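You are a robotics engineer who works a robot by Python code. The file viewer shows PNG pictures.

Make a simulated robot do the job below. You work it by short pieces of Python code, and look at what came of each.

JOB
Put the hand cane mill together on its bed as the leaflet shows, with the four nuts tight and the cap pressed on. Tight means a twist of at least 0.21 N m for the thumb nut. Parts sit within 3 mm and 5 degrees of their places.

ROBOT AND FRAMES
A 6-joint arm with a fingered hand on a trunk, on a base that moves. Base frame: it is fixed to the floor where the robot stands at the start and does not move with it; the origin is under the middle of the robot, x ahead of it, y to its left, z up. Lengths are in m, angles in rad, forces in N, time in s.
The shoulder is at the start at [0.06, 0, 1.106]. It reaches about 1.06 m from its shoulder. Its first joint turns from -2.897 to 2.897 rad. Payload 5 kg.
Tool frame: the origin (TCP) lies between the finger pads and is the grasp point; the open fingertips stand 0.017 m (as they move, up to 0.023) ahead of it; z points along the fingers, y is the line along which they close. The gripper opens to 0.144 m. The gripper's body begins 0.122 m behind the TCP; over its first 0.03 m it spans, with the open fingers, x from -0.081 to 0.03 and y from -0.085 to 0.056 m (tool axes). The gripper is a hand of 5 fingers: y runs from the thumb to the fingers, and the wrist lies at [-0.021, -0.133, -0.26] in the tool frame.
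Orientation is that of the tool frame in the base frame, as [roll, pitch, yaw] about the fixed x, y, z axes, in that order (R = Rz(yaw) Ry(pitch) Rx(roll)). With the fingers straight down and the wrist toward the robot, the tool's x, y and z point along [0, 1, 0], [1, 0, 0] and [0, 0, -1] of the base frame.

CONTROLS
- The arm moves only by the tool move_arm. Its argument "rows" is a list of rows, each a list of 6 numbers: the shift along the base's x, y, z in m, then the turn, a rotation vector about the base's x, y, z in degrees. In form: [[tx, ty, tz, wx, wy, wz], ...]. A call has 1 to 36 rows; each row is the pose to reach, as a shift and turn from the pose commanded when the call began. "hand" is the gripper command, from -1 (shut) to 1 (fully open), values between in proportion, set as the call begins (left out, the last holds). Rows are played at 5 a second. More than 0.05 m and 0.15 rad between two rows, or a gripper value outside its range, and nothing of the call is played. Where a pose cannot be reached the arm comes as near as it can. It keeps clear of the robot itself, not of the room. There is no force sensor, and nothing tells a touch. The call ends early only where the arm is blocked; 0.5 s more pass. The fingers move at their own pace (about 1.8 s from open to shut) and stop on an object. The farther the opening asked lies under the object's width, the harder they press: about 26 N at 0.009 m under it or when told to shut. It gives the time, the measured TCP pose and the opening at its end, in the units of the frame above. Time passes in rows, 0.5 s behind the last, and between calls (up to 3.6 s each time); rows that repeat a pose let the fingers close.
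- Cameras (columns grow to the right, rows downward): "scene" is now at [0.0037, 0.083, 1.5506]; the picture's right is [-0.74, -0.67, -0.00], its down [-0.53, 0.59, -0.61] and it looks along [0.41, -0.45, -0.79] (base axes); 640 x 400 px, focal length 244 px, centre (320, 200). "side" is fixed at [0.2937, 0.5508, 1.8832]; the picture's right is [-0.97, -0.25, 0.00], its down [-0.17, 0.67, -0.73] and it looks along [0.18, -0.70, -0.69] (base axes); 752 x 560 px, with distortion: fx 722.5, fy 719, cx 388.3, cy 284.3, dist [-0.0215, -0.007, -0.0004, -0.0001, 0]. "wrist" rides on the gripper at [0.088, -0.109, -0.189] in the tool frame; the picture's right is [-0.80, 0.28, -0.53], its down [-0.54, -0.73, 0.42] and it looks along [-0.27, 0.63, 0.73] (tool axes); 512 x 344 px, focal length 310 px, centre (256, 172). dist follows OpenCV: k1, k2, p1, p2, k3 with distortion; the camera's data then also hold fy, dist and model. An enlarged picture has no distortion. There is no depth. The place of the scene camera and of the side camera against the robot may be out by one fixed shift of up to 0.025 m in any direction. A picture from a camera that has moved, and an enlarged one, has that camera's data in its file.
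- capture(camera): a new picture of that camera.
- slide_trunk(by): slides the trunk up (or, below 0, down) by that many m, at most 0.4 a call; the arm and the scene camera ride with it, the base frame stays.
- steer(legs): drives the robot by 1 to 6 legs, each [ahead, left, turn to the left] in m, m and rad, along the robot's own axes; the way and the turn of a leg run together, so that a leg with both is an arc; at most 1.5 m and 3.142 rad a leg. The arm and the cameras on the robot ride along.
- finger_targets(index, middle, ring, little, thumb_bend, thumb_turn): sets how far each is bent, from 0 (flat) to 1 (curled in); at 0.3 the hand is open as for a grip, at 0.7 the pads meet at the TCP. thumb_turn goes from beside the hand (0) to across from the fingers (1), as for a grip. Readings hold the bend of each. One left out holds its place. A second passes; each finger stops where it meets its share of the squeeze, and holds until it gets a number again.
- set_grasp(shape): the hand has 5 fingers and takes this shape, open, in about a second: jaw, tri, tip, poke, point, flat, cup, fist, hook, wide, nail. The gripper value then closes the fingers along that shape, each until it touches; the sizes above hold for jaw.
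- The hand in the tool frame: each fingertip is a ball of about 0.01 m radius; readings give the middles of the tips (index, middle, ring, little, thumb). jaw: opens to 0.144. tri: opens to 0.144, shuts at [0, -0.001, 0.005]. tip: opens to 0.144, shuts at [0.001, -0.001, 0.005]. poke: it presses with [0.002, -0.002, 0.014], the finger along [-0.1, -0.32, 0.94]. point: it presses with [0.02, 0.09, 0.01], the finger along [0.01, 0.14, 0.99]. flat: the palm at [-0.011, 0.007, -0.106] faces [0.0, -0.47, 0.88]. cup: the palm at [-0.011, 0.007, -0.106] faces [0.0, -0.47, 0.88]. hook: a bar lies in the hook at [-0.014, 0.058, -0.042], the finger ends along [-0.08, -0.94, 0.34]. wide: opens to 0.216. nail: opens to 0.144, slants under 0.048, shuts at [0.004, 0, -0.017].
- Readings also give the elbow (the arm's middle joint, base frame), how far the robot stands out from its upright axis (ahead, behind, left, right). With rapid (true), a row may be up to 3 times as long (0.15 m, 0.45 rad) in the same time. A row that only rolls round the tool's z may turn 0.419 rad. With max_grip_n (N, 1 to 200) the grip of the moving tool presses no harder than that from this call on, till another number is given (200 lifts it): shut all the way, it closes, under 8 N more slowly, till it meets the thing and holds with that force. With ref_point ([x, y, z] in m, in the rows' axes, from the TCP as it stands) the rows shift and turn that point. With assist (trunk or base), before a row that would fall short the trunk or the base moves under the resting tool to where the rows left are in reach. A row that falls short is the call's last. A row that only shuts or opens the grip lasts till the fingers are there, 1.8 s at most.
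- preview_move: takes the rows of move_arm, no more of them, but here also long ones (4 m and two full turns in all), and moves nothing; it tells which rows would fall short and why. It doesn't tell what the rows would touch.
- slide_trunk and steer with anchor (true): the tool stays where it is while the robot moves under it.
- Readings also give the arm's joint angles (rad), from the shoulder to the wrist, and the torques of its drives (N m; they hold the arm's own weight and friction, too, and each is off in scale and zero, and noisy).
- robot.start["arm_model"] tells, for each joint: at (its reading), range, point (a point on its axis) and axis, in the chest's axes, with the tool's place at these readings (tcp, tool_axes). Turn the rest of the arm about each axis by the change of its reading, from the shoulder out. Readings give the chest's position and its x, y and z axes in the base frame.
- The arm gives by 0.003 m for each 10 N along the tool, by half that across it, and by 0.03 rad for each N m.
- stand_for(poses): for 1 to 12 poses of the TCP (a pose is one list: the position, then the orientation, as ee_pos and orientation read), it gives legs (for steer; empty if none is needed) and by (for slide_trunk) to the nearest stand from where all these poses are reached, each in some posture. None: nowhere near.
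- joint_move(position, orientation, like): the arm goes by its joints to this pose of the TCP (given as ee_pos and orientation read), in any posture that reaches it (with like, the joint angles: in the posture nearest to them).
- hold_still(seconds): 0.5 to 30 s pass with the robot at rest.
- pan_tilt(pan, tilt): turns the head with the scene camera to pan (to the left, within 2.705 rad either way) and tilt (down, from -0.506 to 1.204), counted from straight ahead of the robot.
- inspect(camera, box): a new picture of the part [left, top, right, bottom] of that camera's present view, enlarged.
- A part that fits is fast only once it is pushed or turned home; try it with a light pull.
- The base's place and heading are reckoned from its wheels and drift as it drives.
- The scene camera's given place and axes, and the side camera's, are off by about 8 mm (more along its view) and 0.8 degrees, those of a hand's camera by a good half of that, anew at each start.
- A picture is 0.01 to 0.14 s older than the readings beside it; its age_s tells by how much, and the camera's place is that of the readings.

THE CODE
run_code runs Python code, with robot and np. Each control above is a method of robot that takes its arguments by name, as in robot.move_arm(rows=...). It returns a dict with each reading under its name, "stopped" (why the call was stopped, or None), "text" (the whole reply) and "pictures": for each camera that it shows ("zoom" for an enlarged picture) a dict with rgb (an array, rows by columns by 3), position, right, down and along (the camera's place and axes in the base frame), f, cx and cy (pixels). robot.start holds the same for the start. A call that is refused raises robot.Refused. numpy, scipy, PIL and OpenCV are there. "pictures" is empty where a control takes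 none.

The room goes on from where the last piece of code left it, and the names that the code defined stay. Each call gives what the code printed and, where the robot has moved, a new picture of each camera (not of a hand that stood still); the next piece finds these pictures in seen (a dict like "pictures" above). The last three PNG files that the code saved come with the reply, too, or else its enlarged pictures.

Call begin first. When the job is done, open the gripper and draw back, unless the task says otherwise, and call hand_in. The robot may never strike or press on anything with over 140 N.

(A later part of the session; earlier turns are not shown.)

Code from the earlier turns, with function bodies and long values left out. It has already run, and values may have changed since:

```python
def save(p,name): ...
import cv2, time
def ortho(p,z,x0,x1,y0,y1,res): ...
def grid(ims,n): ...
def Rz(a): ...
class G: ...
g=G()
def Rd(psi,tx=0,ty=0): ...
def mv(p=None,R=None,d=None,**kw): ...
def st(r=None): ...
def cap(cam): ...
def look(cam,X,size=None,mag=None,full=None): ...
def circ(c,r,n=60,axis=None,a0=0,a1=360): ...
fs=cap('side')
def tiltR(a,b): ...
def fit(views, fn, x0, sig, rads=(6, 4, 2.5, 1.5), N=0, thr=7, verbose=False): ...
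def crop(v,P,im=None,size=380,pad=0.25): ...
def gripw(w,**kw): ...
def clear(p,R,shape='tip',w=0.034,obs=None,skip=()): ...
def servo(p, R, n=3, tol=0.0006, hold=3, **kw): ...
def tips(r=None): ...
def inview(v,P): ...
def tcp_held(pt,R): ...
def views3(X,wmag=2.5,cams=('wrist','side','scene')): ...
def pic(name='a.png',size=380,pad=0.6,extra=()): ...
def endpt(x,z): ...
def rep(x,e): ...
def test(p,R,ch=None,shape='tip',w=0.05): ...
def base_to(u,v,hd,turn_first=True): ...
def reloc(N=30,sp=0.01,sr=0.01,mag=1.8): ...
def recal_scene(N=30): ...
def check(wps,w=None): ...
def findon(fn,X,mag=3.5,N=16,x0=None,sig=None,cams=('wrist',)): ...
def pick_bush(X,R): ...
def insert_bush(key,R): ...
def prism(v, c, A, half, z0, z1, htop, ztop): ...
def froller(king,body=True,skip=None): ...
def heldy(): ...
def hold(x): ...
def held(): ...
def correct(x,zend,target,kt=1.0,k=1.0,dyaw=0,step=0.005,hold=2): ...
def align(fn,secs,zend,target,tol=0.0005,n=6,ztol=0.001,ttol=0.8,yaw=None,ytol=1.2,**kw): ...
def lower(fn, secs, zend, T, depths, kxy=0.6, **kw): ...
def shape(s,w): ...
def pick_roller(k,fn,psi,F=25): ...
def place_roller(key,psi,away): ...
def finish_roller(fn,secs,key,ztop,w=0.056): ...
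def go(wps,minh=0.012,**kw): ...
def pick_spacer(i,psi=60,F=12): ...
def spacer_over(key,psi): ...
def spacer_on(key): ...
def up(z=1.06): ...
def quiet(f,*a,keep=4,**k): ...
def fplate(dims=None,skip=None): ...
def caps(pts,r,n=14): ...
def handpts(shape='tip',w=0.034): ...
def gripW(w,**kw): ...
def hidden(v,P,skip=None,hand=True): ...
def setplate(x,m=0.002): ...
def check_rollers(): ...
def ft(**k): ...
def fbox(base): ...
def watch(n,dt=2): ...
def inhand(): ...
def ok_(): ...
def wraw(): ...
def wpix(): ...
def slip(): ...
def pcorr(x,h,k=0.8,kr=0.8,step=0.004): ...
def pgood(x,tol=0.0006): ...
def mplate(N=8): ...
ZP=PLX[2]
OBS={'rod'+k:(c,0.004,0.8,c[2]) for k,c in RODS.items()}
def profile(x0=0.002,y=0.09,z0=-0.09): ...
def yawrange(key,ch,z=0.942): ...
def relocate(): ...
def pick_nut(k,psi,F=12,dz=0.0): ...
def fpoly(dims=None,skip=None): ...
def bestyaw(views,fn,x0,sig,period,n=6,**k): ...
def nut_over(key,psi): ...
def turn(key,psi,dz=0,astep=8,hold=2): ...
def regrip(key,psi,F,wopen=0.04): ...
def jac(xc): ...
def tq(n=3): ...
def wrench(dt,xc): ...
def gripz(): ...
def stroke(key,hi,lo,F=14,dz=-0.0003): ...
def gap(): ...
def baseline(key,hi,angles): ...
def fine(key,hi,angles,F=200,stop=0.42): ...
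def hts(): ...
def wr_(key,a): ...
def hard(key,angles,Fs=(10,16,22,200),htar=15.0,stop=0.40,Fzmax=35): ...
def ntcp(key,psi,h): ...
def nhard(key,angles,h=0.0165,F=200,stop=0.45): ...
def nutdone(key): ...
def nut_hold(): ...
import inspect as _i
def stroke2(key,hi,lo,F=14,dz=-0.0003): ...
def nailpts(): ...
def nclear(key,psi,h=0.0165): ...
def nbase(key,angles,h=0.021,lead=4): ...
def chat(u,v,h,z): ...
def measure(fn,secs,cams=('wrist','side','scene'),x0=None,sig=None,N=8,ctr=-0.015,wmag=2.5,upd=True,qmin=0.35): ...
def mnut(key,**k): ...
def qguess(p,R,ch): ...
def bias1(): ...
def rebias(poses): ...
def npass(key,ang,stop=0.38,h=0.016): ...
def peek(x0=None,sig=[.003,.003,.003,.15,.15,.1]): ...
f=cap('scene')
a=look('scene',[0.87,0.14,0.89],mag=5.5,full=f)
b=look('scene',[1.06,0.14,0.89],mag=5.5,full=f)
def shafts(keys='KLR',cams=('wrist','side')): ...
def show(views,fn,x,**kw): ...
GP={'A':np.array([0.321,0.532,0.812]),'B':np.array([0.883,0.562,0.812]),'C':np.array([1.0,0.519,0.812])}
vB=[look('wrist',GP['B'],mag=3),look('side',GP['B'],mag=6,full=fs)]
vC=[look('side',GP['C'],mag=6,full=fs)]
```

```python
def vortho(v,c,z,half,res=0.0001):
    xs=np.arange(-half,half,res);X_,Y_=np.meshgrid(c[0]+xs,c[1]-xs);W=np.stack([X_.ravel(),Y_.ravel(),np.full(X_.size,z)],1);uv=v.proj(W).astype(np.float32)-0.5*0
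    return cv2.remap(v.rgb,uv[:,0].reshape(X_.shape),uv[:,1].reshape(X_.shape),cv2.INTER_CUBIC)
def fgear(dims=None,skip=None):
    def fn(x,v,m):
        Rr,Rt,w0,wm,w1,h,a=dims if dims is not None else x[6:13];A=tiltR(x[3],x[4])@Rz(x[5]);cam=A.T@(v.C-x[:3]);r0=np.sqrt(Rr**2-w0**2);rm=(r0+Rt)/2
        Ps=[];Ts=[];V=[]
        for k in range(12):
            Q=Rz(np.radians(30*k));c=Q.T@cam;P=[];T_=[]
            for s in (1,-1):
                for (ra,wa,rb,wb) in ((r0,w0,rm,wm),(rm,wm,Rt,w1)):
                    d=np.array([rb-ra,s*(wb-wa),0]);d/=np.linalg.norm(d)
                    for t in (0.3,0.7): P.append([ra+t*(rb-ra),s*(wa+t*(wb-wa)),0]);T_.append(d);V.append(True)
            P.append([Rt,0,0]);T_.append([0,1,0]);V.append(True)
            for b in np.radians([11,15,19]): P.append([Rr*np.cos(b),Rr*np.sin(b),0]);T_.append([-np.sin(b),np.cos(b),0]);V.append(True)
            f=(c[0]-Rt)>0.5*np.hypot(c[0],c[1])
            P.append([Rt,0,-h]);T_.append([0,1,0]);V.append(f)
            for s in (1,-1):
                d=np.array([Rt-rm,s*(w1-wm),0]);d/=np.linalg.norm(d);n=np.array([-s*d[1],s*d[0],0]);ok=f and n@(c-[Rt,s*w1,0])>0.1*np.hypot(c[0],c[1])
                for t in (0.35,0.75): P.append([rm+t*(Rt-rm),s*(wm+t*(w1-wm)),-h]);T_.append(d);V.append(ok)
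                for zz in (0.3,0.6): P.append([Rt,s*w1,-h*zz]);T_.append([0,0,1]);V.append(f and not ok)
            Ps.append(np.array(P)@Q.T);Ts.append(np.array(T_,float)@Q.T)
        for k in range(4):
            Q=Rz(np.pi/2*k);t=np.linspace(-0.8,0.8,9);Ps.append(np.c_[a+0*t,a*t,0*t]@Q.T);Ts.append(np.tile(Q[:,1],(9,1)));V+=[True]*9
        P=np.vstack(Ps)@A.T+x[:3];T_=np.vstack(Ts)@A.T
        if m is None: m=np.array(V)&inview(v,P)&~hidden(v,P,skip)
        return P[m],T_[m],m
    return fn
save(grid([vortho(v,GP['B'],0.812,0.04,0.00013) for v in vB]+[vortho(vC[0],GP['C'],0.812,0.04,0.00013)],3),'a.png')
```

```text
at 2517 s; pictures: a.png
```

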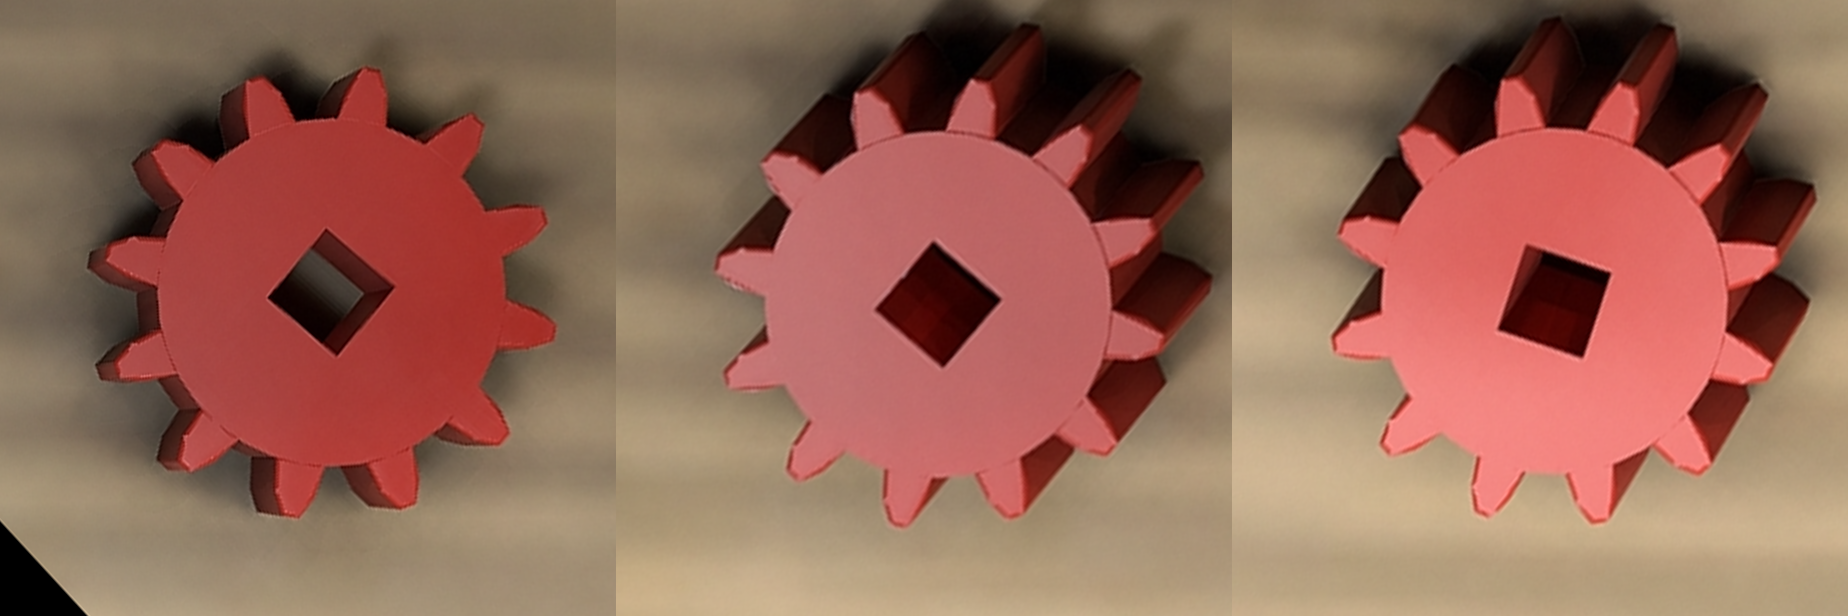

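```python
fGf=fgear()
x0=[0.886,0.564,0.812,0,0,np.radians(49.5),0.0225,0.0296,0.0031,0.0024,0.0011,0.011,0.0058]
sg=[.002,.002,0,0,0,.05,.0005,.0005,.0005,.0005,.0005,.002,.0005]
xa=fit(vB[:1],fGf,x0,sg,N=6);print(np.round(xa[:3],4),np.degrees(xa[5]),np.round(xa[6:]*1e3,2),g.q)
xb=fit(vB[1:],fGf,[0.8845,0.5625,*x0[2:]],sg,N=6);print(np.round(xb[:3],4),np.degrees(xb[5]),np.round(xb[6:]*1e3,2),g.q)
xc=fit(vC,fGf,[1.002,0.520,0.812,0,0,np.radians(72),*x0[6:]],sg,N=6);print(np.round(xc[:3],4),np.degrees(xc[5]),np.round(xc[6:]*1e3,2),g.q)
save(grid(show(vB[:1],fGf,xa,size=600,pad=0.1)+show(vB[1:],fGf,xb,size=600,pad=0.1)+show(vC,fGf,xc,size=600,pad=0.1),3),'a.png')
```

```text
[0.8861 0.5638 0.812 ] 49.74070982045419 [22.62 29.52  3.05  2.72  1.13 14.81  5.87] [0.98]
[0.8849 0.5627 0.812 ] 49.67551862179354 [22.54 29.51  3.11  2.71  1.16 13.72  5.79] [0.97]
[1.0019 0.5202 0.812 ] 71.38213394837467 [22.52 29.48  3.06  2.75  1.19 13.6   5.81] [0.97]
at 2517 s; pictures: a.png
```

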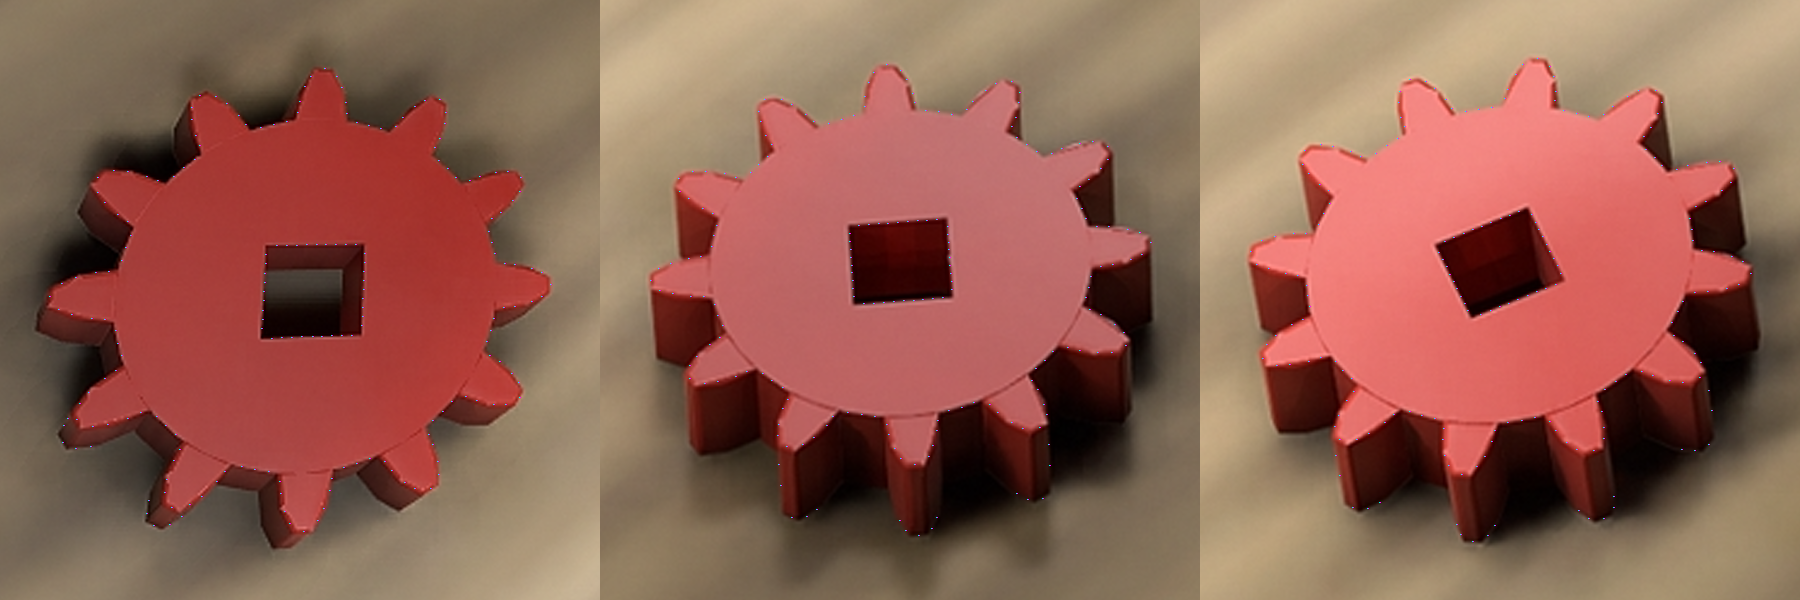

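```python
GD=(0.0225,0.0295,0.00307,0.00272,0.00116,0.014,0.0058);fG=fgear(GD);GEAR=[(-0.014,0,0.0295)];ZG=0.8136
GX={}
for k,v,x0 in [('B',vB[1],xb),('C',vC[0],xc)]:
    GX[k]=fit([v],fG,[*x0[:2],ZG,0,0,x0[5]],[.003,.003,0,0,0,.05],N=10);print(k,GX[k][:3],np.degrees(GX[k][5]),g.q)
v=look('side',GP['A'],mag=6,full=fs);GX['A']=bestyaw([v],fG,[*GP['A'][:2],ZG,0,0,0],[.004,.004,0,0,0,.1],90,n=9,N=20);print('A',GX['A'][:3],np.degrees(GX['A'][5]),g.q)
im=show([v],fG,GX['A'],size=500);save(im[0],'a.png')
for k in 'BCA':
    for psi in np.degrees(GX[k][5])%30+15+30*np.arange(-3,5):
        print(k,round(psi,1),round((psi-np.degrees(GX[k][5]))%90),*test([*GX[k][:2],0.818],psi,shape='tri',w=0.08))
SH={k:g.rx[k].copy() for k in 'KLR'}
for k,ps in [('K',(-15,15,45)),('L',(-88,-58,-28,122,152)),('R',(3,33,63))]:
    for psi in ps:
        p=[*SH[k][:2],ZP+0.019];print(k,psi,*test(p,psi,shape='tri',w=0.07)[:3],clear(p,psi,'tri',0.07,skip=('shaft'+k,) if k!='K' else ()),clear(p,psi,'tri',0.053,skip=('shaft'+k,) if k!='K' else ()))
```

```text
B [0.8857 0.5637 0.8136] 49.6831393550195 [0.97]
C [1.0025 0.5211 0.8136] 71.37564573590193 [0.96]
A [0.3283 0.5355 0.8136] 38.62744330127074 [0.97]
B -55.3 75 [-0.04  1.55  0.    0.21 -1.13  2.14  1.74] 0.077 arm-leaf 0.026 hand 0.272 nutBR
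B -25.3 15 [-0.08  1.56  0.    0.21 -1.21  1.94  1.43] 0.034 arm-leaf 0.018 hand 0.262 leaf
B 4.7 45 [-0.08  1.31  0.    0.69 -1.1   1.41  1.39] 0.0 arm-leaf 0.080 hand 0.233 leaf
B 34.7 75 [-0.04  1.08  0.    1.14 -1.07  0.8   1.34] 0.0 arm-leaf 0.094 hand 0.172 leaf
B 64.7 15 [ 0.06  0.99  0.    1.31 -0.8   0.33  0.87] 0.0 arm-leaf 0.084 hand 0.135 leaf
B 94.7 45 [ 0.16  1.02  0.    1.25  0.58  0.36 -0.99] 0.0 arm-leaf 0.081 hand 0.134 leaf
B 124.7 75 [ 0.24  1.17  0.    0.96  0.56  0.86 -1.66] 0.0 arm-leaf 0.081 hand 0.157 leaf
B 154.7 15 [ 0.26  1.57  0.    0.21  0.2   1.57 -2.07] 0.01 arm-leaf 0.019 hand 0.170 leaf
C -63.6 45 [ 0.11  1.55  0.    0.21 -1.16  2.18  1.71] 0.066 arm-leaf 0.025 hand 0.238 leaf
C -33.6 75 [ 0.07  1.56  0.    0.21 -1.22  1.97  1.41] 0.023 arm-leaf 0.017 hand 0.226 leaf
C -3.6 15 [ 0.07  1.24  0.    0.84 -1.1   1.33  1.46] 0.0 arm-leaf 0.087 hand 0.211 leaf
C 26.4 45 [ 0.12  1.03  0.    1.23 -1.09  0.76  1.39] 0.0 arm-leaf 0.085 hand 0.145 leaf
C 56.4 75 [ 0.22  0.96  0.    1.38 -0.85  0.29  0.93] 0.0 arm-leaf 0.065 hand 0.100 leaf
C 86.4 15 [ 0.33  0.99  0.    1.32  0.68  0.34 -1.1 ] 0.0 arm-leaf 0.056 hand 0.089 leaf
C 116.4 45 [ 0.4   1.13  0.    1.04  0.6   0.84 -1.72] 0.0 arm-leaf 0.059 hand 0.112 leaf
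C 146.4 75 [ 0.42  1.57  0.    0.21  0.18  1.61 -2.1 ] 0.001 arm-leaf 0.011 hand 0.123 leaf
A -66.4 75 [-0.61  1.52  0.    0.21 -0.62  2.05  2.55] 0.17 arm-leaf 0.192 hand 0.251 nutBL
A -36.4 15 [-0.68  1.53  0.    0.21 -0.91  2.03  2.1 ] 0.156 arm-leaf 0.216 hand 0.249 nutBL
A -6.4 45 [-0.73  1.55  0.    0.21 -1.08  1.9   1.73] 0.121 arm-leaf 0.232 hand 0.248 nutBL
A 23.6 75 [-0.75  1.56  0.    0.21 -1.14  1.68  1.42] 0.075 arm-leaf 0.237 hand 0.241 nutBL
A 53.6 15 [-0.74  1.57  0.    0.21 -1.07  1.41  1.1 ] 0.026 arm-leaf 0.232 hand 0.245 nutBL
A 83.6 45 [-0.68  1.34  0.    0.63 -0.85  0.88  0.86] 0.0 arm-leaf 0.242 hand 0.210 nutBL
A 113.6 75 [-0.59  1.25  0.    0.81 -0.28  0.51  0.1 ] 0.0 arm-leaf 0.224 hand 0.182 nutBL
A 143.6 15 [-0.5   1.39  0.    0.54  0.27  0.79 -1.  ] 0.0 arm-leaf 0.171 hand 0.183 nutBL
K -15 [-0.66  0.51  0.    1.8  -0.91  1.63  2.13] 0.0 arm-leaf 0.276 (np.float64(0.0004974510218164196), 'shaftR') (np.float64(0.0005023438361126984), 'shaftR')
K 15 [-0.72  0.37  0.    2.02 -1.04  1.33  2.  ] 0.0 arm-leaf 0.276 (np.float64(0.005997648462231644), 'nutBR') (np.float64(0.00873283347504431), 'shaftL')
K 45 [-0.72  0.22  0.    2.24 -1.2   0.97  1.88] 0.0 arm-leaf 0.257 (np.float64(-0.007161385293031735), 'shaftL') (np.float64(-0.005759433521879563), 'lug4')
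L -88 [-0.48  0.59  0.    1.66 -0.35  1.81  2.86] 0.0 arm-leaf 0.222 (np.float64(0.0023396274905586704), 'nutFL') (np.float64(0.002328296146064196), 'nutFL')
L -58 [-0.6   0.6   0.    1.66 -0.61  1.86  2.53] 0.0 arm-leaf 0.268 (np.float64(0.009105581400464403), 'nutBL') (np.float64(0.016720589310369478), 'nutBL')
L -28 [-0.72  0.53  0.    1.76 -0.8   1.74  2.28] 0.0 arm-leaf 0.303 (np.float64(0.0077040962973588594), 'shaftR') (np.float64(0.01296697726513837), 'shaftR')
L 122 [-0.44  0.01  0.    2.51  1.7   0.13 -1.92] 0.0 arm-leaf 0.190 (np.float64(0.006502654038483358), 'shaftK') (np.float64(0.006502654038483358), 'shaftK')
L 152 [-0.28  0.12  0.    2.38  1.07  0.6  -2.09] 0.0 arm-leaf 0.137 (np.float64(0.011175895709424058), 'shaftK') (np.float64(0.011175895709424058), 'shaftK')
R 3 [-0.69  0.32  0.    2.1  -0.98  1.39  2.1 ] 0.0 arm-leaf 0.254 (np.float64(0.0077313658748078985), 'shaftL') (np.float64(0.01273859397517807), 'nutFR')
R 33 [-0.71  0.16  0.    2.32 -1.15  1.07  1.98] 0.0 arm-leaf 0.253 (np.float64(0.010867196998266309), 'nutBR') (np.float64(0.015190404630881615), 'nutBR')
R 63 [-0.63  0.01  0.    2.51 -1.36  0.69  1.86] 0.0 arm-leaf 0.236 (np.float64(0.010565305899477212), 'nutBR') (np.float64(0.01709507733574911), 'nutBR')
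at 2517 s; pictures: a.png
```

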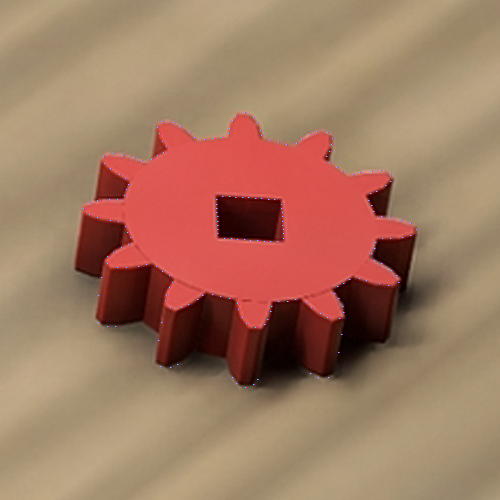

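```python
def gear_over(k,psi):
    X=GX[k][:3];R=Rd(psi);g.off[:]=0
    go([([X[0],X[1],0.90],R)],step=0.025);gripw(0.076,hold=3)
    E=[]
    for h in (0.875,0.86,0.845):
        servo([X[0],X[1],h],R,n=1,step=0.012)
        v=look('wrist',X,mag=2.5);x=fit([v],fG,GX[k],[.003,.003,0,0,0,.05],N=12);E.append(x);print(np.round((x[:3]-X)*1e3,1),'%.1f'%np.degrees(x[5]),g.q)
    g.vv=[v];g.fn=fG;g.x=np.mean(E,0);return g.x
x=gear_over('B',64.7);X=x[:3]
print(servo([X[0],X[1],0.8170],Rd(np.degrees(x[5])+15),step=0.006,tol=0.0007,n=3));print(np.round((tips()-X)[[0,1,4]]*1e3,1).tolist())
g.vv=views3(X,2.5,('wrist','side'));pic()
```

```text
[-0.5 -0.   0. ] 49.9 [0.97]
[-0.9  0.5  0. ] 49.8 [0.99]
[-1.2 -0.5  0. ] 49.7 [0.95]
[-0.0015 -0.0017 -0.0008]
[[10.9, 50.6, -1.5], [32.3, 40.2, -1.5], [-19.2, -42.7, -0.5]]
at 2532 s; pictures: scene, wrist, side, a.png
```

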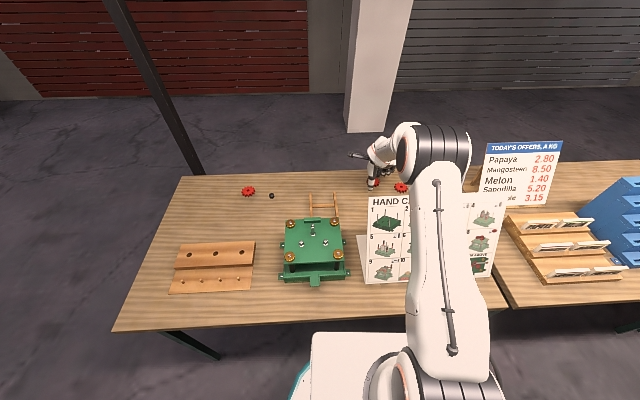

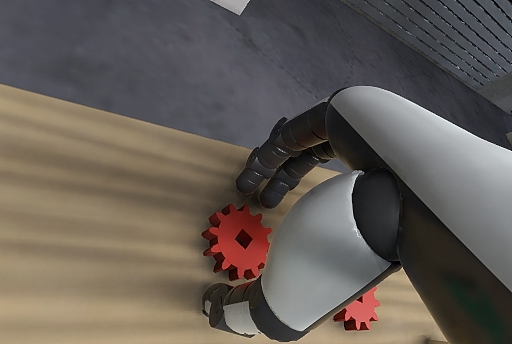

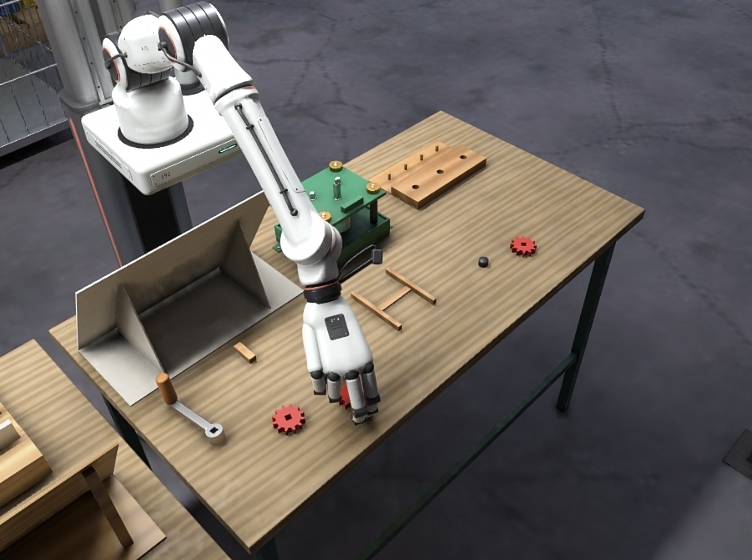

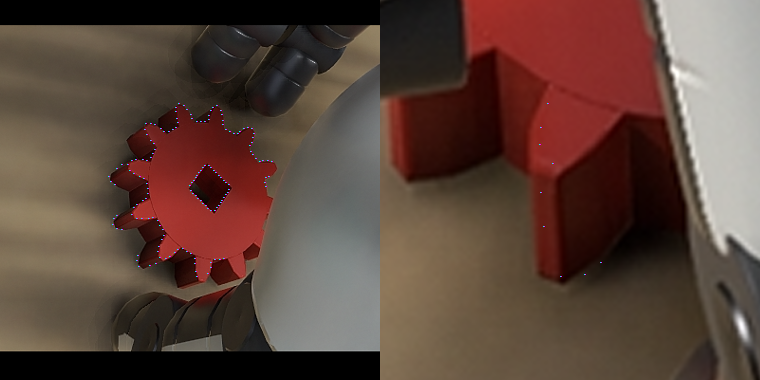

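```python
def gear_hold(x0=None):
    x0=held() if x0 is None else x0
    v=look('wrist',x0[:3],mag=2.8);x=fit([v],fG,x0,[.002,.002,.002,.05,.05,.1],N=10,rads=(6,4,2.5,1.5));hold(x);g.vv=[v];g.fn=fG;g.x=x
    print('in hand',np.round(g.hp*1e3,1),'tilt',np.round(np.degrees(x[3:5]),1),'psi-yaw %.1f'%(-np.degrees(g.hyaw)%90),g.q,'w',g.last['width']);return x
mv(hand=-1,max_grip_n=14,hold=8);print(np.round(np.array(g.last['fingertips'])[[0,1,4]]*1e3,1).tolist(),np.round((tips()-X)[[0,1,4],2]*1e3,1))
gear_hold(x)
mv(d=[0,0,0.015],step=0.003,hold=2);gear_hold();g.last=robot.hold_still(seconds=3);gear_hold();print(held()[2]-ZG);pic(size=600,pad=0.3)
```

```text
[[12.0, 32.9, 4.5], [-12.1, 32.8, 5.1], [0.1, -37.2, 3.3]] [-0.8 -1.4  0.9]
in hand [ 0.7 -2.4  5.6] tilt [ 0.2 -0.1] psi-yaw 16.2 [0.95] w 0.0496
in hand [0.3 0.  6.8] tilt [-0.4  0.6] psi-yaw 17.6 [0.89] w 0.0468
in hand [-0.1 -0.2  6.6] tilt [-0.7 -0.3] psi-yaw 16.6 [0.92] w 0.0474
0.007570945876696045
at 2539 s; pictures: scene, wrist, side, a.png
```

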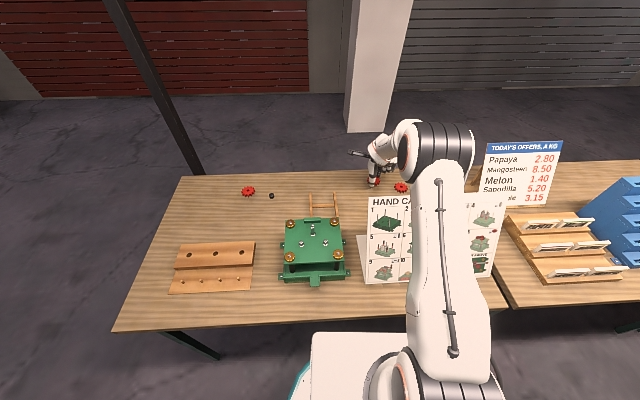

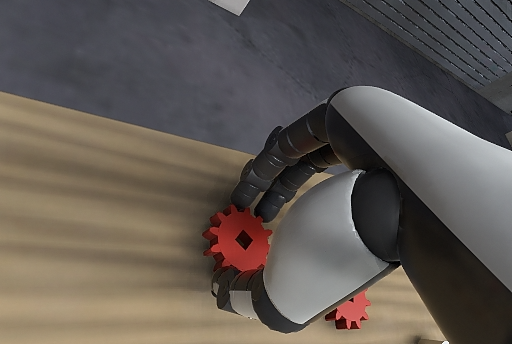

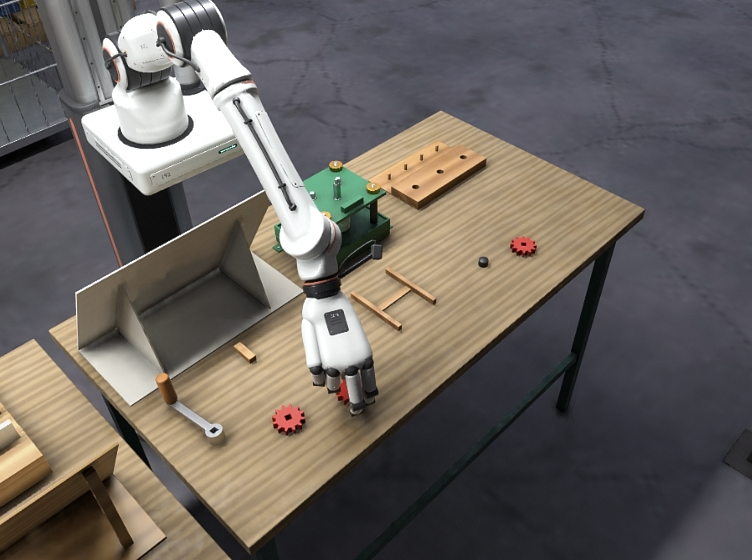

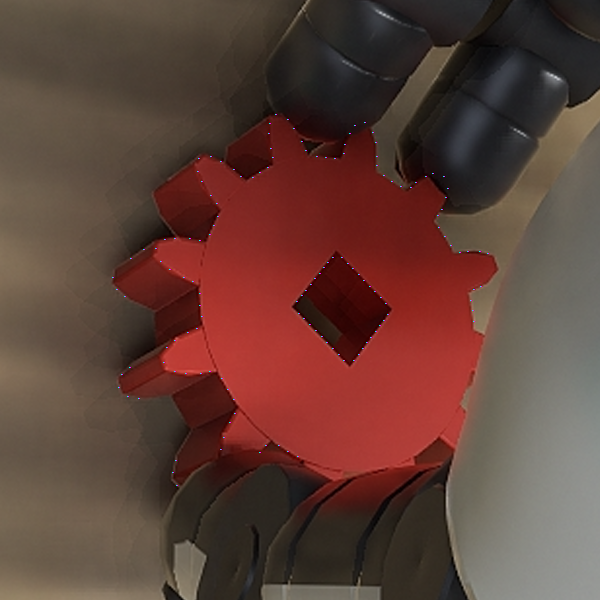

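```python
print(g.off);g.off[:]=0
mv(d=[0,0,0.03],step=0.008,hold=1);gear_hold()
psi=np.degrees(SH['K'][5])%90-np.degrees(g.hyaw)%90;psi=(psi-15+45)%90-45+15;print(psi)
go([([0.87,0.55,0.93],Rd(55)),([0.72,0.43,1.04],Rd(30)),([0.62,0.26,1.04],Rd(psi))],step=0.02,hold=1);gear_hold()
TK=np.array([*SH['K'][:2],0.976]);R=Rd(psi)
go([(tcp_held(TK+[0,0,0.014+0.012],R),R)],step=0.01,hold=3,minh=0.003)
kwg=dict(ctr=-0.007,wmag=2.5,N=10,cams=('wrist','side'))
x=measure(fG,GEAR,**kwg);rep(x,endpt(x,-0.014)-TK);print(g.lqs,np.degrees(x[5])%90);pic(size=600,pad=0.3)
```

```text
[ 0.      0.0004 -0.0021]
in hand [-1.3 -1.6  5.9] tilt [-0.6 -0.1] psi-yaw 16.6 [0.93] w 0.0474
16.83512637371038
in hand [-1.  -1.8  5.9] tilt [-0.1 -0.3] psi-yaw 17.2 [0.81] w 0.0474
err mm [ 1.08 -0.76 12.72] tilt [-0. -1.] ['wr', 'si'] [0.9, 0.86] w 0.0474
[(0.67, 1225, array([-0.5, -0.9,  0.6, -0. , -4.8,  1.6]))] 89.62431996764148
at 2548 s; pictures: scene, wrist, side, a.png
```

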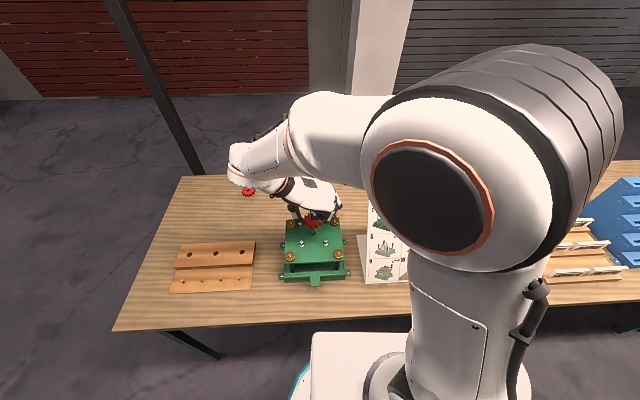

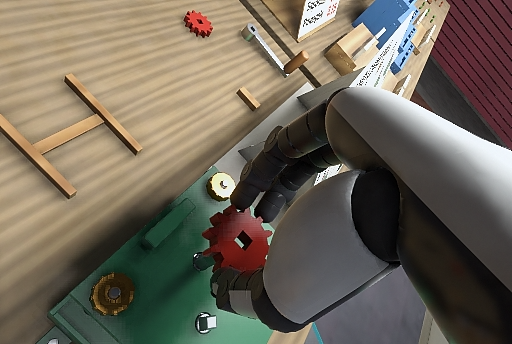

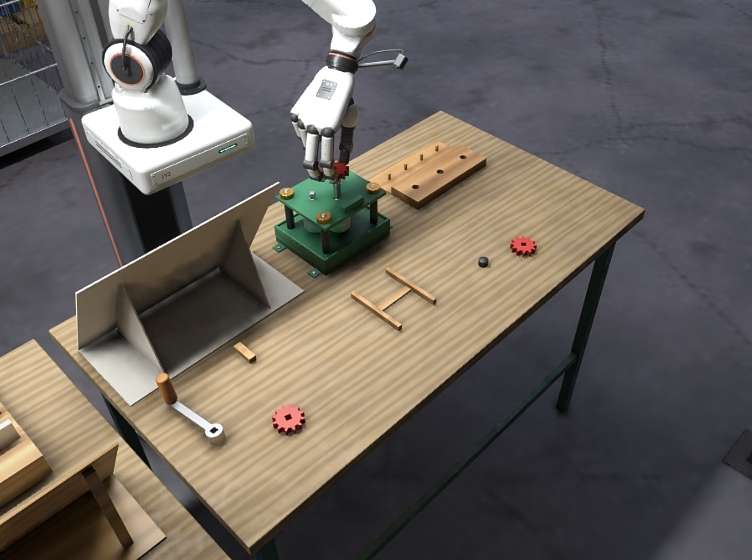

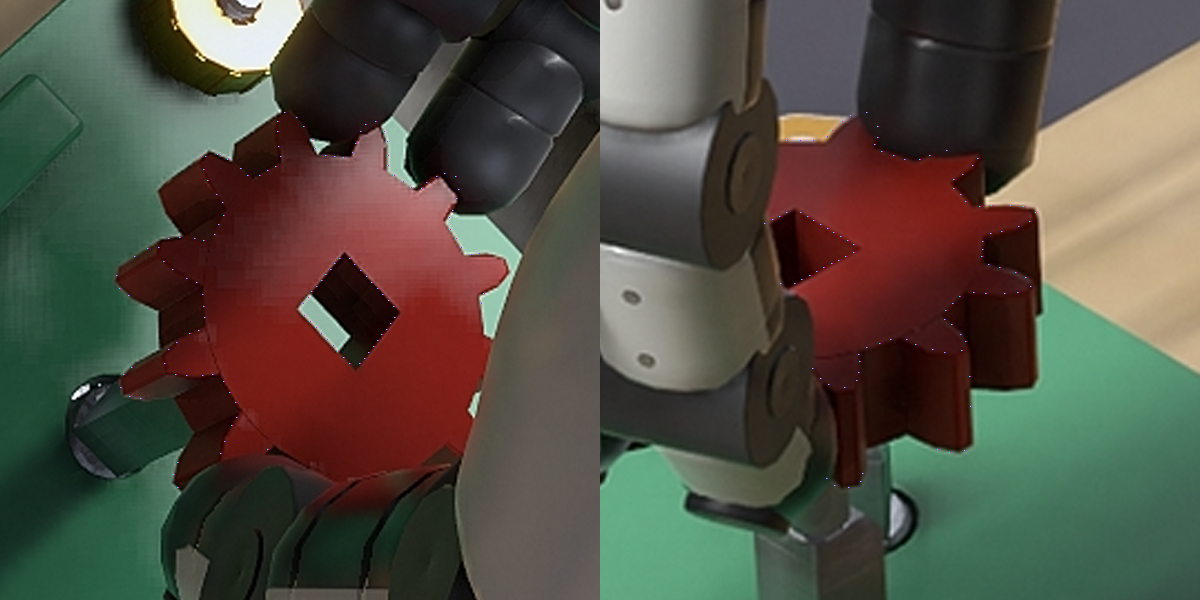

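```python
kwg['cams']=('wrist','side','scene');yK=np.degrees(SH['K'][5])
x,e=align(fG,GEAR,-0.014,TK+[0,0,0.003],tol=0.0007,ttol=1.5,n=3,yaw=yK,**kwg)
ok=lower(fG,GEAR,-0.014,TK,[0.003,0.009],**kwg)
if ok:
    x,e=align(fG,GEAR,-0.014,TK+[0,0,-0.010],tol=0.0004,ttol=1.5,n=4,yaw=yK,**kwg)
    ok=lower(fG,GEAR,-0.014,TK,[0.014,0.017,0.021],**kwg)
print(ok);st();pic(size=600,pad=0.3)
```

```text
err mm [ 0.93 -0.7   9.69] tilt [-0.1 -0.8] ['wr', 'si', 'sc'] [0.88, 0.89, 0.62] w 0.0474
   yaw err -0.8
err mm [0.85 0.43 1.73] tilt [-0.2 -0.8] ['wr', 'si', 'sc'] [0.85, 0.88, 0.78] w 0.0474
   yaw err -0.9
err mm [-0.37 -0.17  0.18] tilt [ 0.2 -0.6] ['wr', 'si', 'sc'] [0.87, 0.92, 0.79] w 0.0474
   yaw err -0.8
err mm [-2.14 -0.71 -3.77] tilt [ 0.3 -0.5] ['wr', 'si', 'sc'] [0.91, 0.89, 0.78] w 0.0474
err mm [-1.05  0.04 -9.43] tilt [-0.1 -0.6] ['wr', 'si', 'sc'] [0.88, 0.92, 0.83] w 0.0474
err mm [-1.04  0.15  0.56] tilt [-0.1 -0.5] ['wr', 'si', 'sc'] [0.9, 0.93, 0.83] w 0.0474
   yaw err -0.8
err mm [ 0.64 -0.34  1.12] tilt [ 0.  -0.5] ['wr', 'si', 'sc'] [0.89, 0.89, 0.79] w 0.0474
   yaw err -0.8
err mm [ 0.39 -0.48 -0.4 ] tilt [ 0.2 -0.4] ['wr', 'si', 'sc'] [0.86, 0.82, 0.78] w 0.0474
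   yaw err -0.7
err mm [0.15 0.09 0.23] tilt [-0.1 -0.5] ['wr', 'si', 'sc'] [0.89, 0.9, 0.81] w 0.0474
   yaw err -0.9
err mm [ -0.39   0.32 -14.38] tilt [-0.  -0.5] ['wr', 'si', 'sc'] [0.9, 0.93, 0.8] w 0.0474
err mm [ -0.57  -0.16 -16.93] tilt [ 0.1 -0.5] ['wr', 'si', 'sc'] [0.91, 0.87, 0.82] w 0.0474
err mm [  0.5   -0.17 -20.66] tilt [ 0.4 -0.5] ['wr', 'si', 'sc'] [0.88, 0.86, 0.85] w 0.0474
True
t2558 p [0.6031 0.2244 0.9738] psi 16.7 err mm [ 1.3 -0.5  0.2] deg [ 0.03  0.1  -0.1 ] w 0.0474 q [-0.72  0.31  0.    2.02 -1.05  1.37  1.92] chest z 1.1638
at 2558 s; pictures: scene, wrist, side, a.png
```

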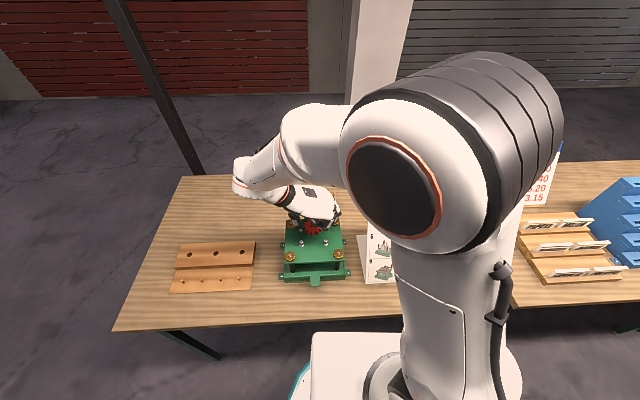

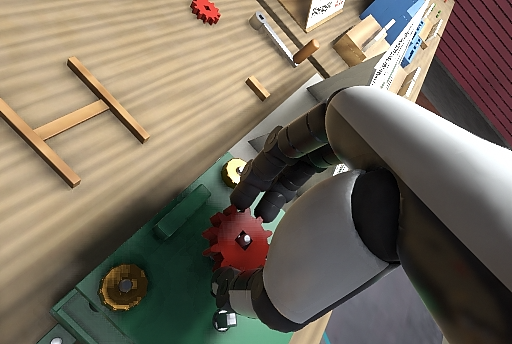

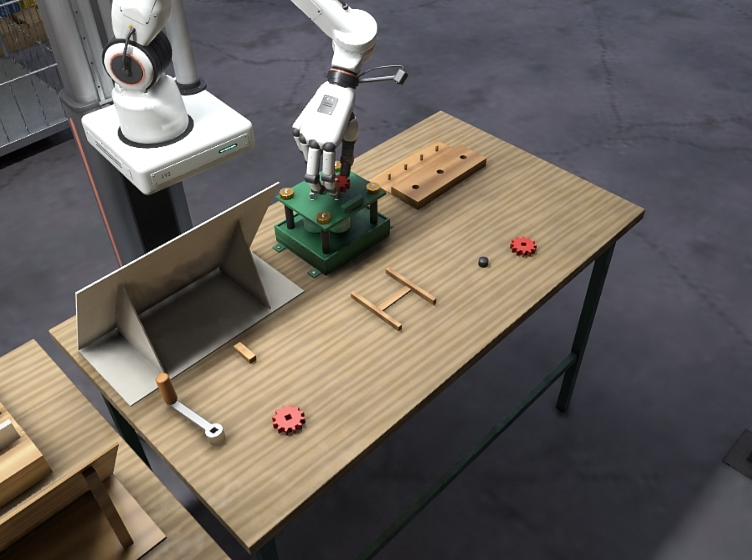

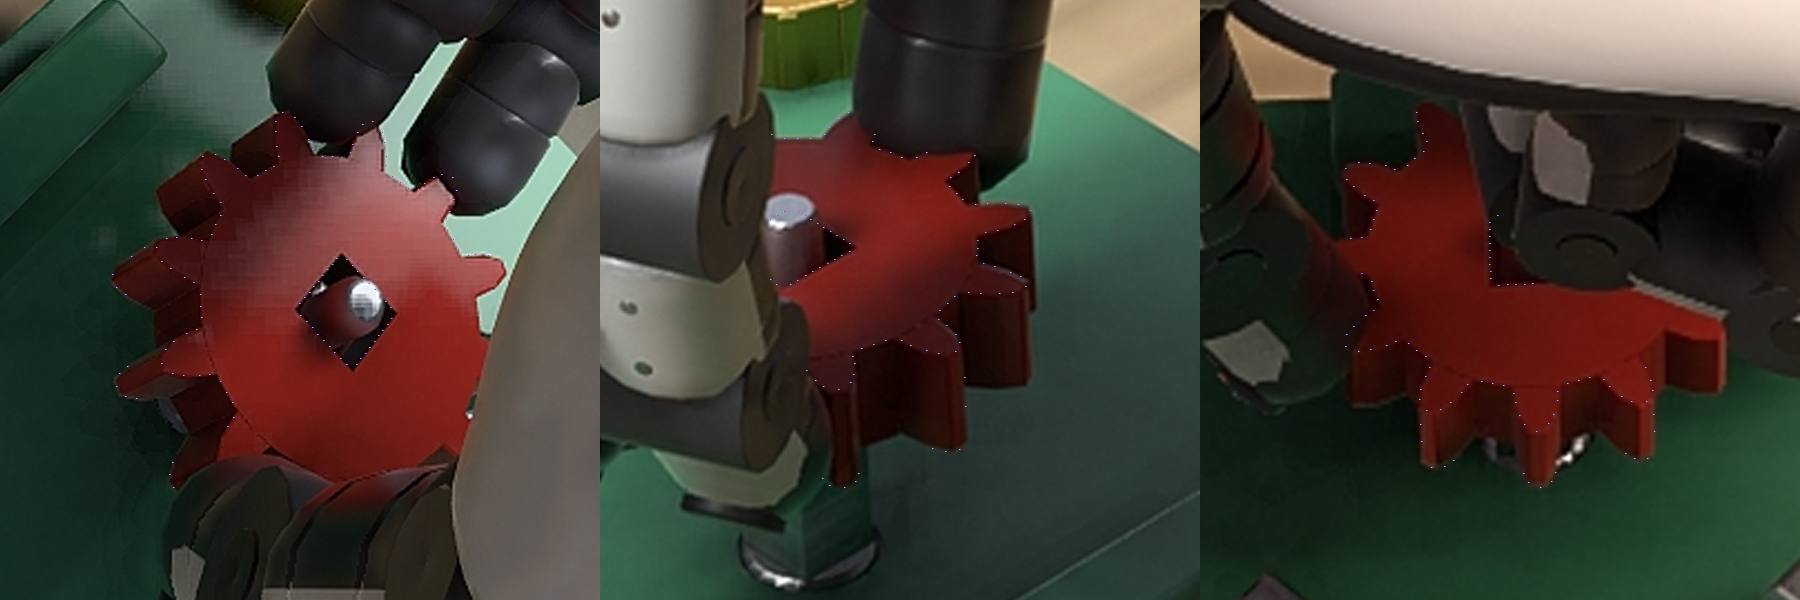

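```python
ok=lower(fG,GEAR,-0.014,TK,[0.027,0.033,0.039,0.045,0.049],**kwg);print(ok,'gap %.2f'%((g.x[2]-0.014-ZP)*1e3),np.round(hts(),1));st()
if ok:
    gripw(0.064,hold=6);mv(d=[0,0,0.075],step=0.008,hold=2)
    x=measure(fG,GEAR,x0=g.x,upd=False,**kwg);print(np.round((x[:2]-TK[:2])*1e3,1),'gap %.2f'%((x[2]-0.014-ZP)*1e3),np.round(np.degrees(x[3:]),1),g.q)
pic(size=600,pad=0.3)
```

```text
err mm [  0.41  -0.56 -27.1 ] tilt [ 0.5 -0.6] ['wr', 'si', 'sc'] [0.87, 0.83, 0.78] w 0.0474
err mm [ -0.1   -0.43 -33.41] tilt [ 0.3 -0.2] ['wr', 'si', 'sc'] [0.76, 0.77, 0.81] w 0.0474
err mm [  0.2    0.26 -38.21] tilt [ 0.1 -0.2] ['wr', 'si', 'sc'] [0.75, 0.78, 0.84] w 0.0475
err mm [ -0.76   0.45 -45.6 ] tilt [0.5 0. ] ['wr', 'si', 'sc'] [0.73, 0.71, 0.86] w 0.0475
err mm [ -0.7    0.81 -48.53] tilt [0.3 0. ] ['wr', 'si', 'sc'] [0.72, 0.71, 0.77] w 0.0475
True gap 1.97 [15.8 16.5 17.5]
t2563 p [0.6012 0.2244 0.9465] psi 16.7 err mm [-0.7 -0.7  0.9] deg [ 0.03  0.1  -0.1 ] w 0.0475 q [-0.72  0.36  0.    2.03 -1.05  1.31  1.98] chest z 1.1639
[-0.8  0.1] gap 0.04 [ 0.2 -0.2 -1.6] [0.88, 0.72, 0.88]
at 2569 s; pictures: scene, wrist, side, a.png
```

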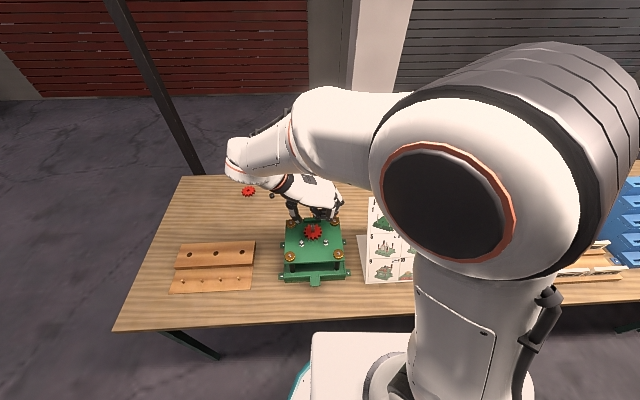

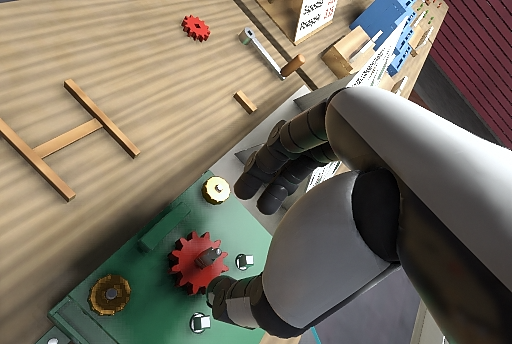

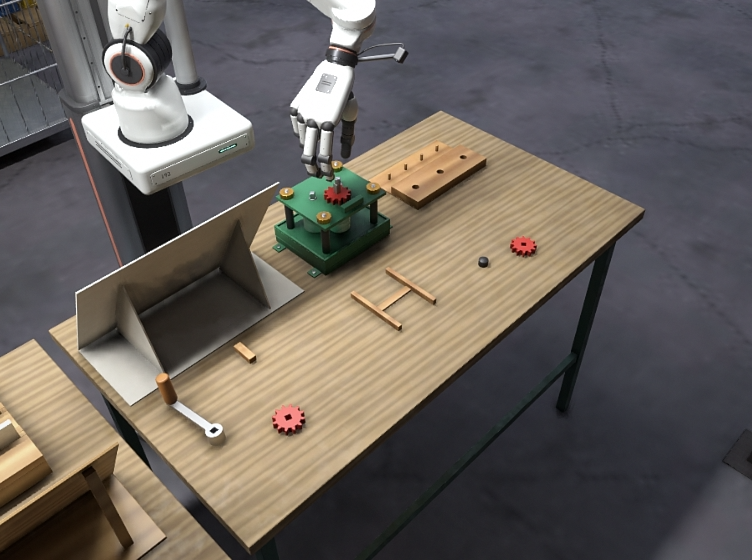

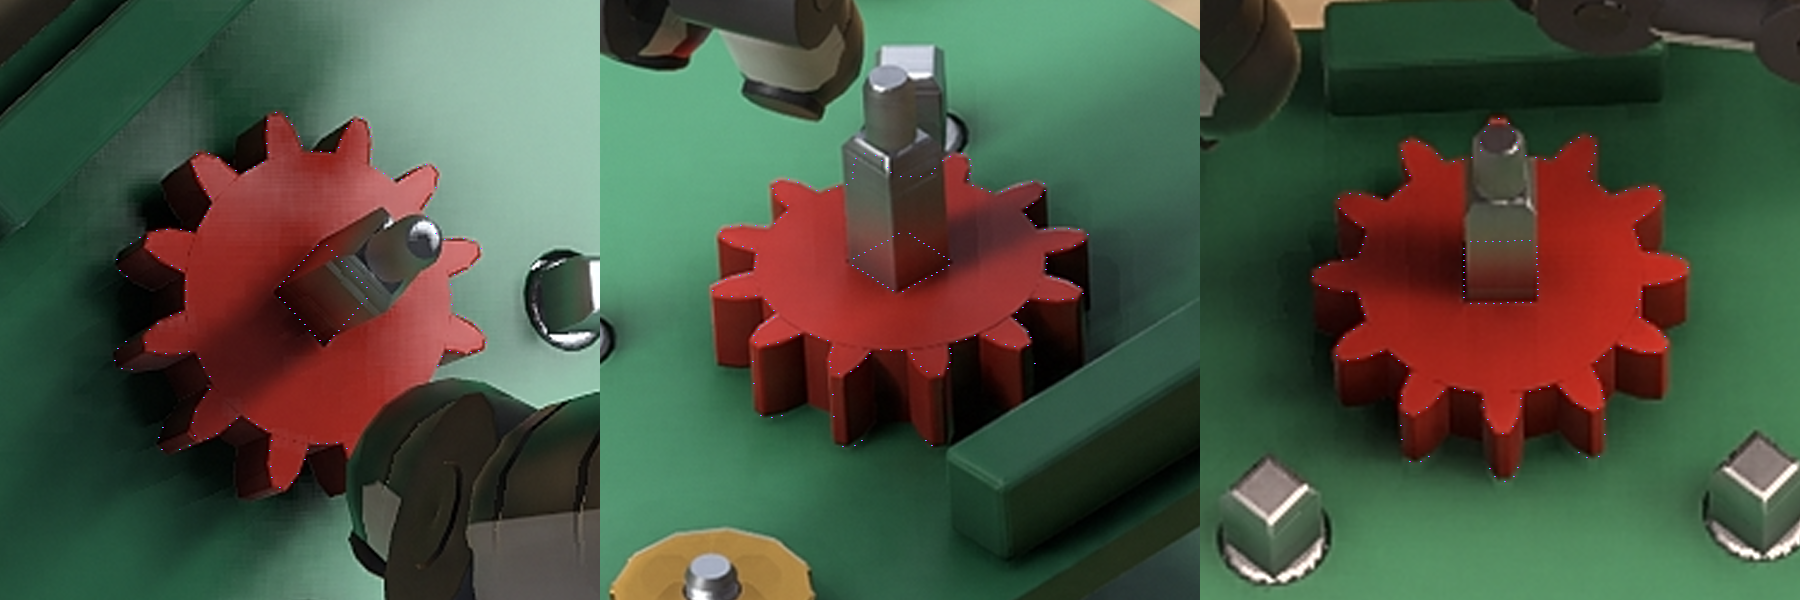

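```python
GS={'K':g.x.copy()}
def gear_done(key):
    x=GS[key];v=type('V',(),{'C':x[:3]+[0,0,1.0]})();P,T_,m=fG(x,v,np.ones(12*21+36,bool));k=(np.abs(P[:,2]-x[2])<0.002)&(np.hypot(*(P[:,:2]-x[:2]).T)>0.015)
    g.marks['gear'+key]=(P[k],T_[k]);OBS['gear'+key]=(x[:2].copy(),0.0295,0.9,ZP+0.014)
gear_done('K')
def gear_pick(k,rel):
    psi=np.degrees(GX[k][5])+rel;x=gear_over(k,psi);X=x[:3];R=Rd(np.degrees(x[5])+rel)
    servo([X[0],X[1],0.824],R,step=0.006,tol=0.0008,n=3);g.off[2]=np.clip(g.off[2],-0.0012,0.0012)
    mv(np.array([X[0],X[1],0.8165])+g.off,R,step=0.003,hold=3);print(np.round((tips()-X)[[0,1,4]]*1e3,1).tolist());st()
    mv(hand=-1,max_grip_n=14,hold=8);print(np.round(np.array(g.last['fingertips'])[[0,1,4]]*1e3,1).tolist(),np.round((tips()-X)[[0,1,4],2]*1e3,1))
    gear_hold(x);mv(d=[0,0,0.018],step=0.003,hold=2);gear_hold();g.last=robot.hold_still(seconds=3);gear_hold();print(held()[2]-ZG);pic(size=600,pad=0.3)
go([([0.64,0.30,1.06],Rd(20)),([0.76,0.46,1.02],Rd(35)),([0.95,0.52,0.94],Rd(50))],step=0.025)
gear_pick('C',-15)
```

```text
[0.4 0.3 0. ] 71.5 [0.98]
[ 0.  -0.1  0. ] 71.5 [0.98]
[1.4 0.  0. ] 71.6 [0.99]
[[17.1, 45.9, -1.2], [38.4, 32.6, -0.8], [-27.8, -41.0, 1.3]]
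t2589 p [1.0037 0.5212 0.8184] psi 56.2 err mm [0.4 0.8 1.6] deg [-0.   -0.07 -0.37] w 0.0751 q [ 0.22  0.96  0.    1.38 -0.86  0.29  0.94] chest z 1.1637
[[13.0, 33.6, 4.8], [-12.8, 32.7, 5.0], [0.0, -36.7, 3.9]] [-0.4 -0.5  0.7]
in hand [ 0.1 -1.6  5.9] tilt [ 0.1 -0.3] psi-yaw 75.2 [0.95] w 0.0489
in hand [0.2 0.2 5.8] tilt [-0.5 -0.4] psi-yaw 75.2 [0.9] w 0.0489
in hand [0.2 0.2 6. ] tilt [-0.4 -0.3] psi-yaw 75.2 [0.89] w 0.0489
0.014640928096742778
at 2596 s; pictures: scene, wrist, side, a.png
```

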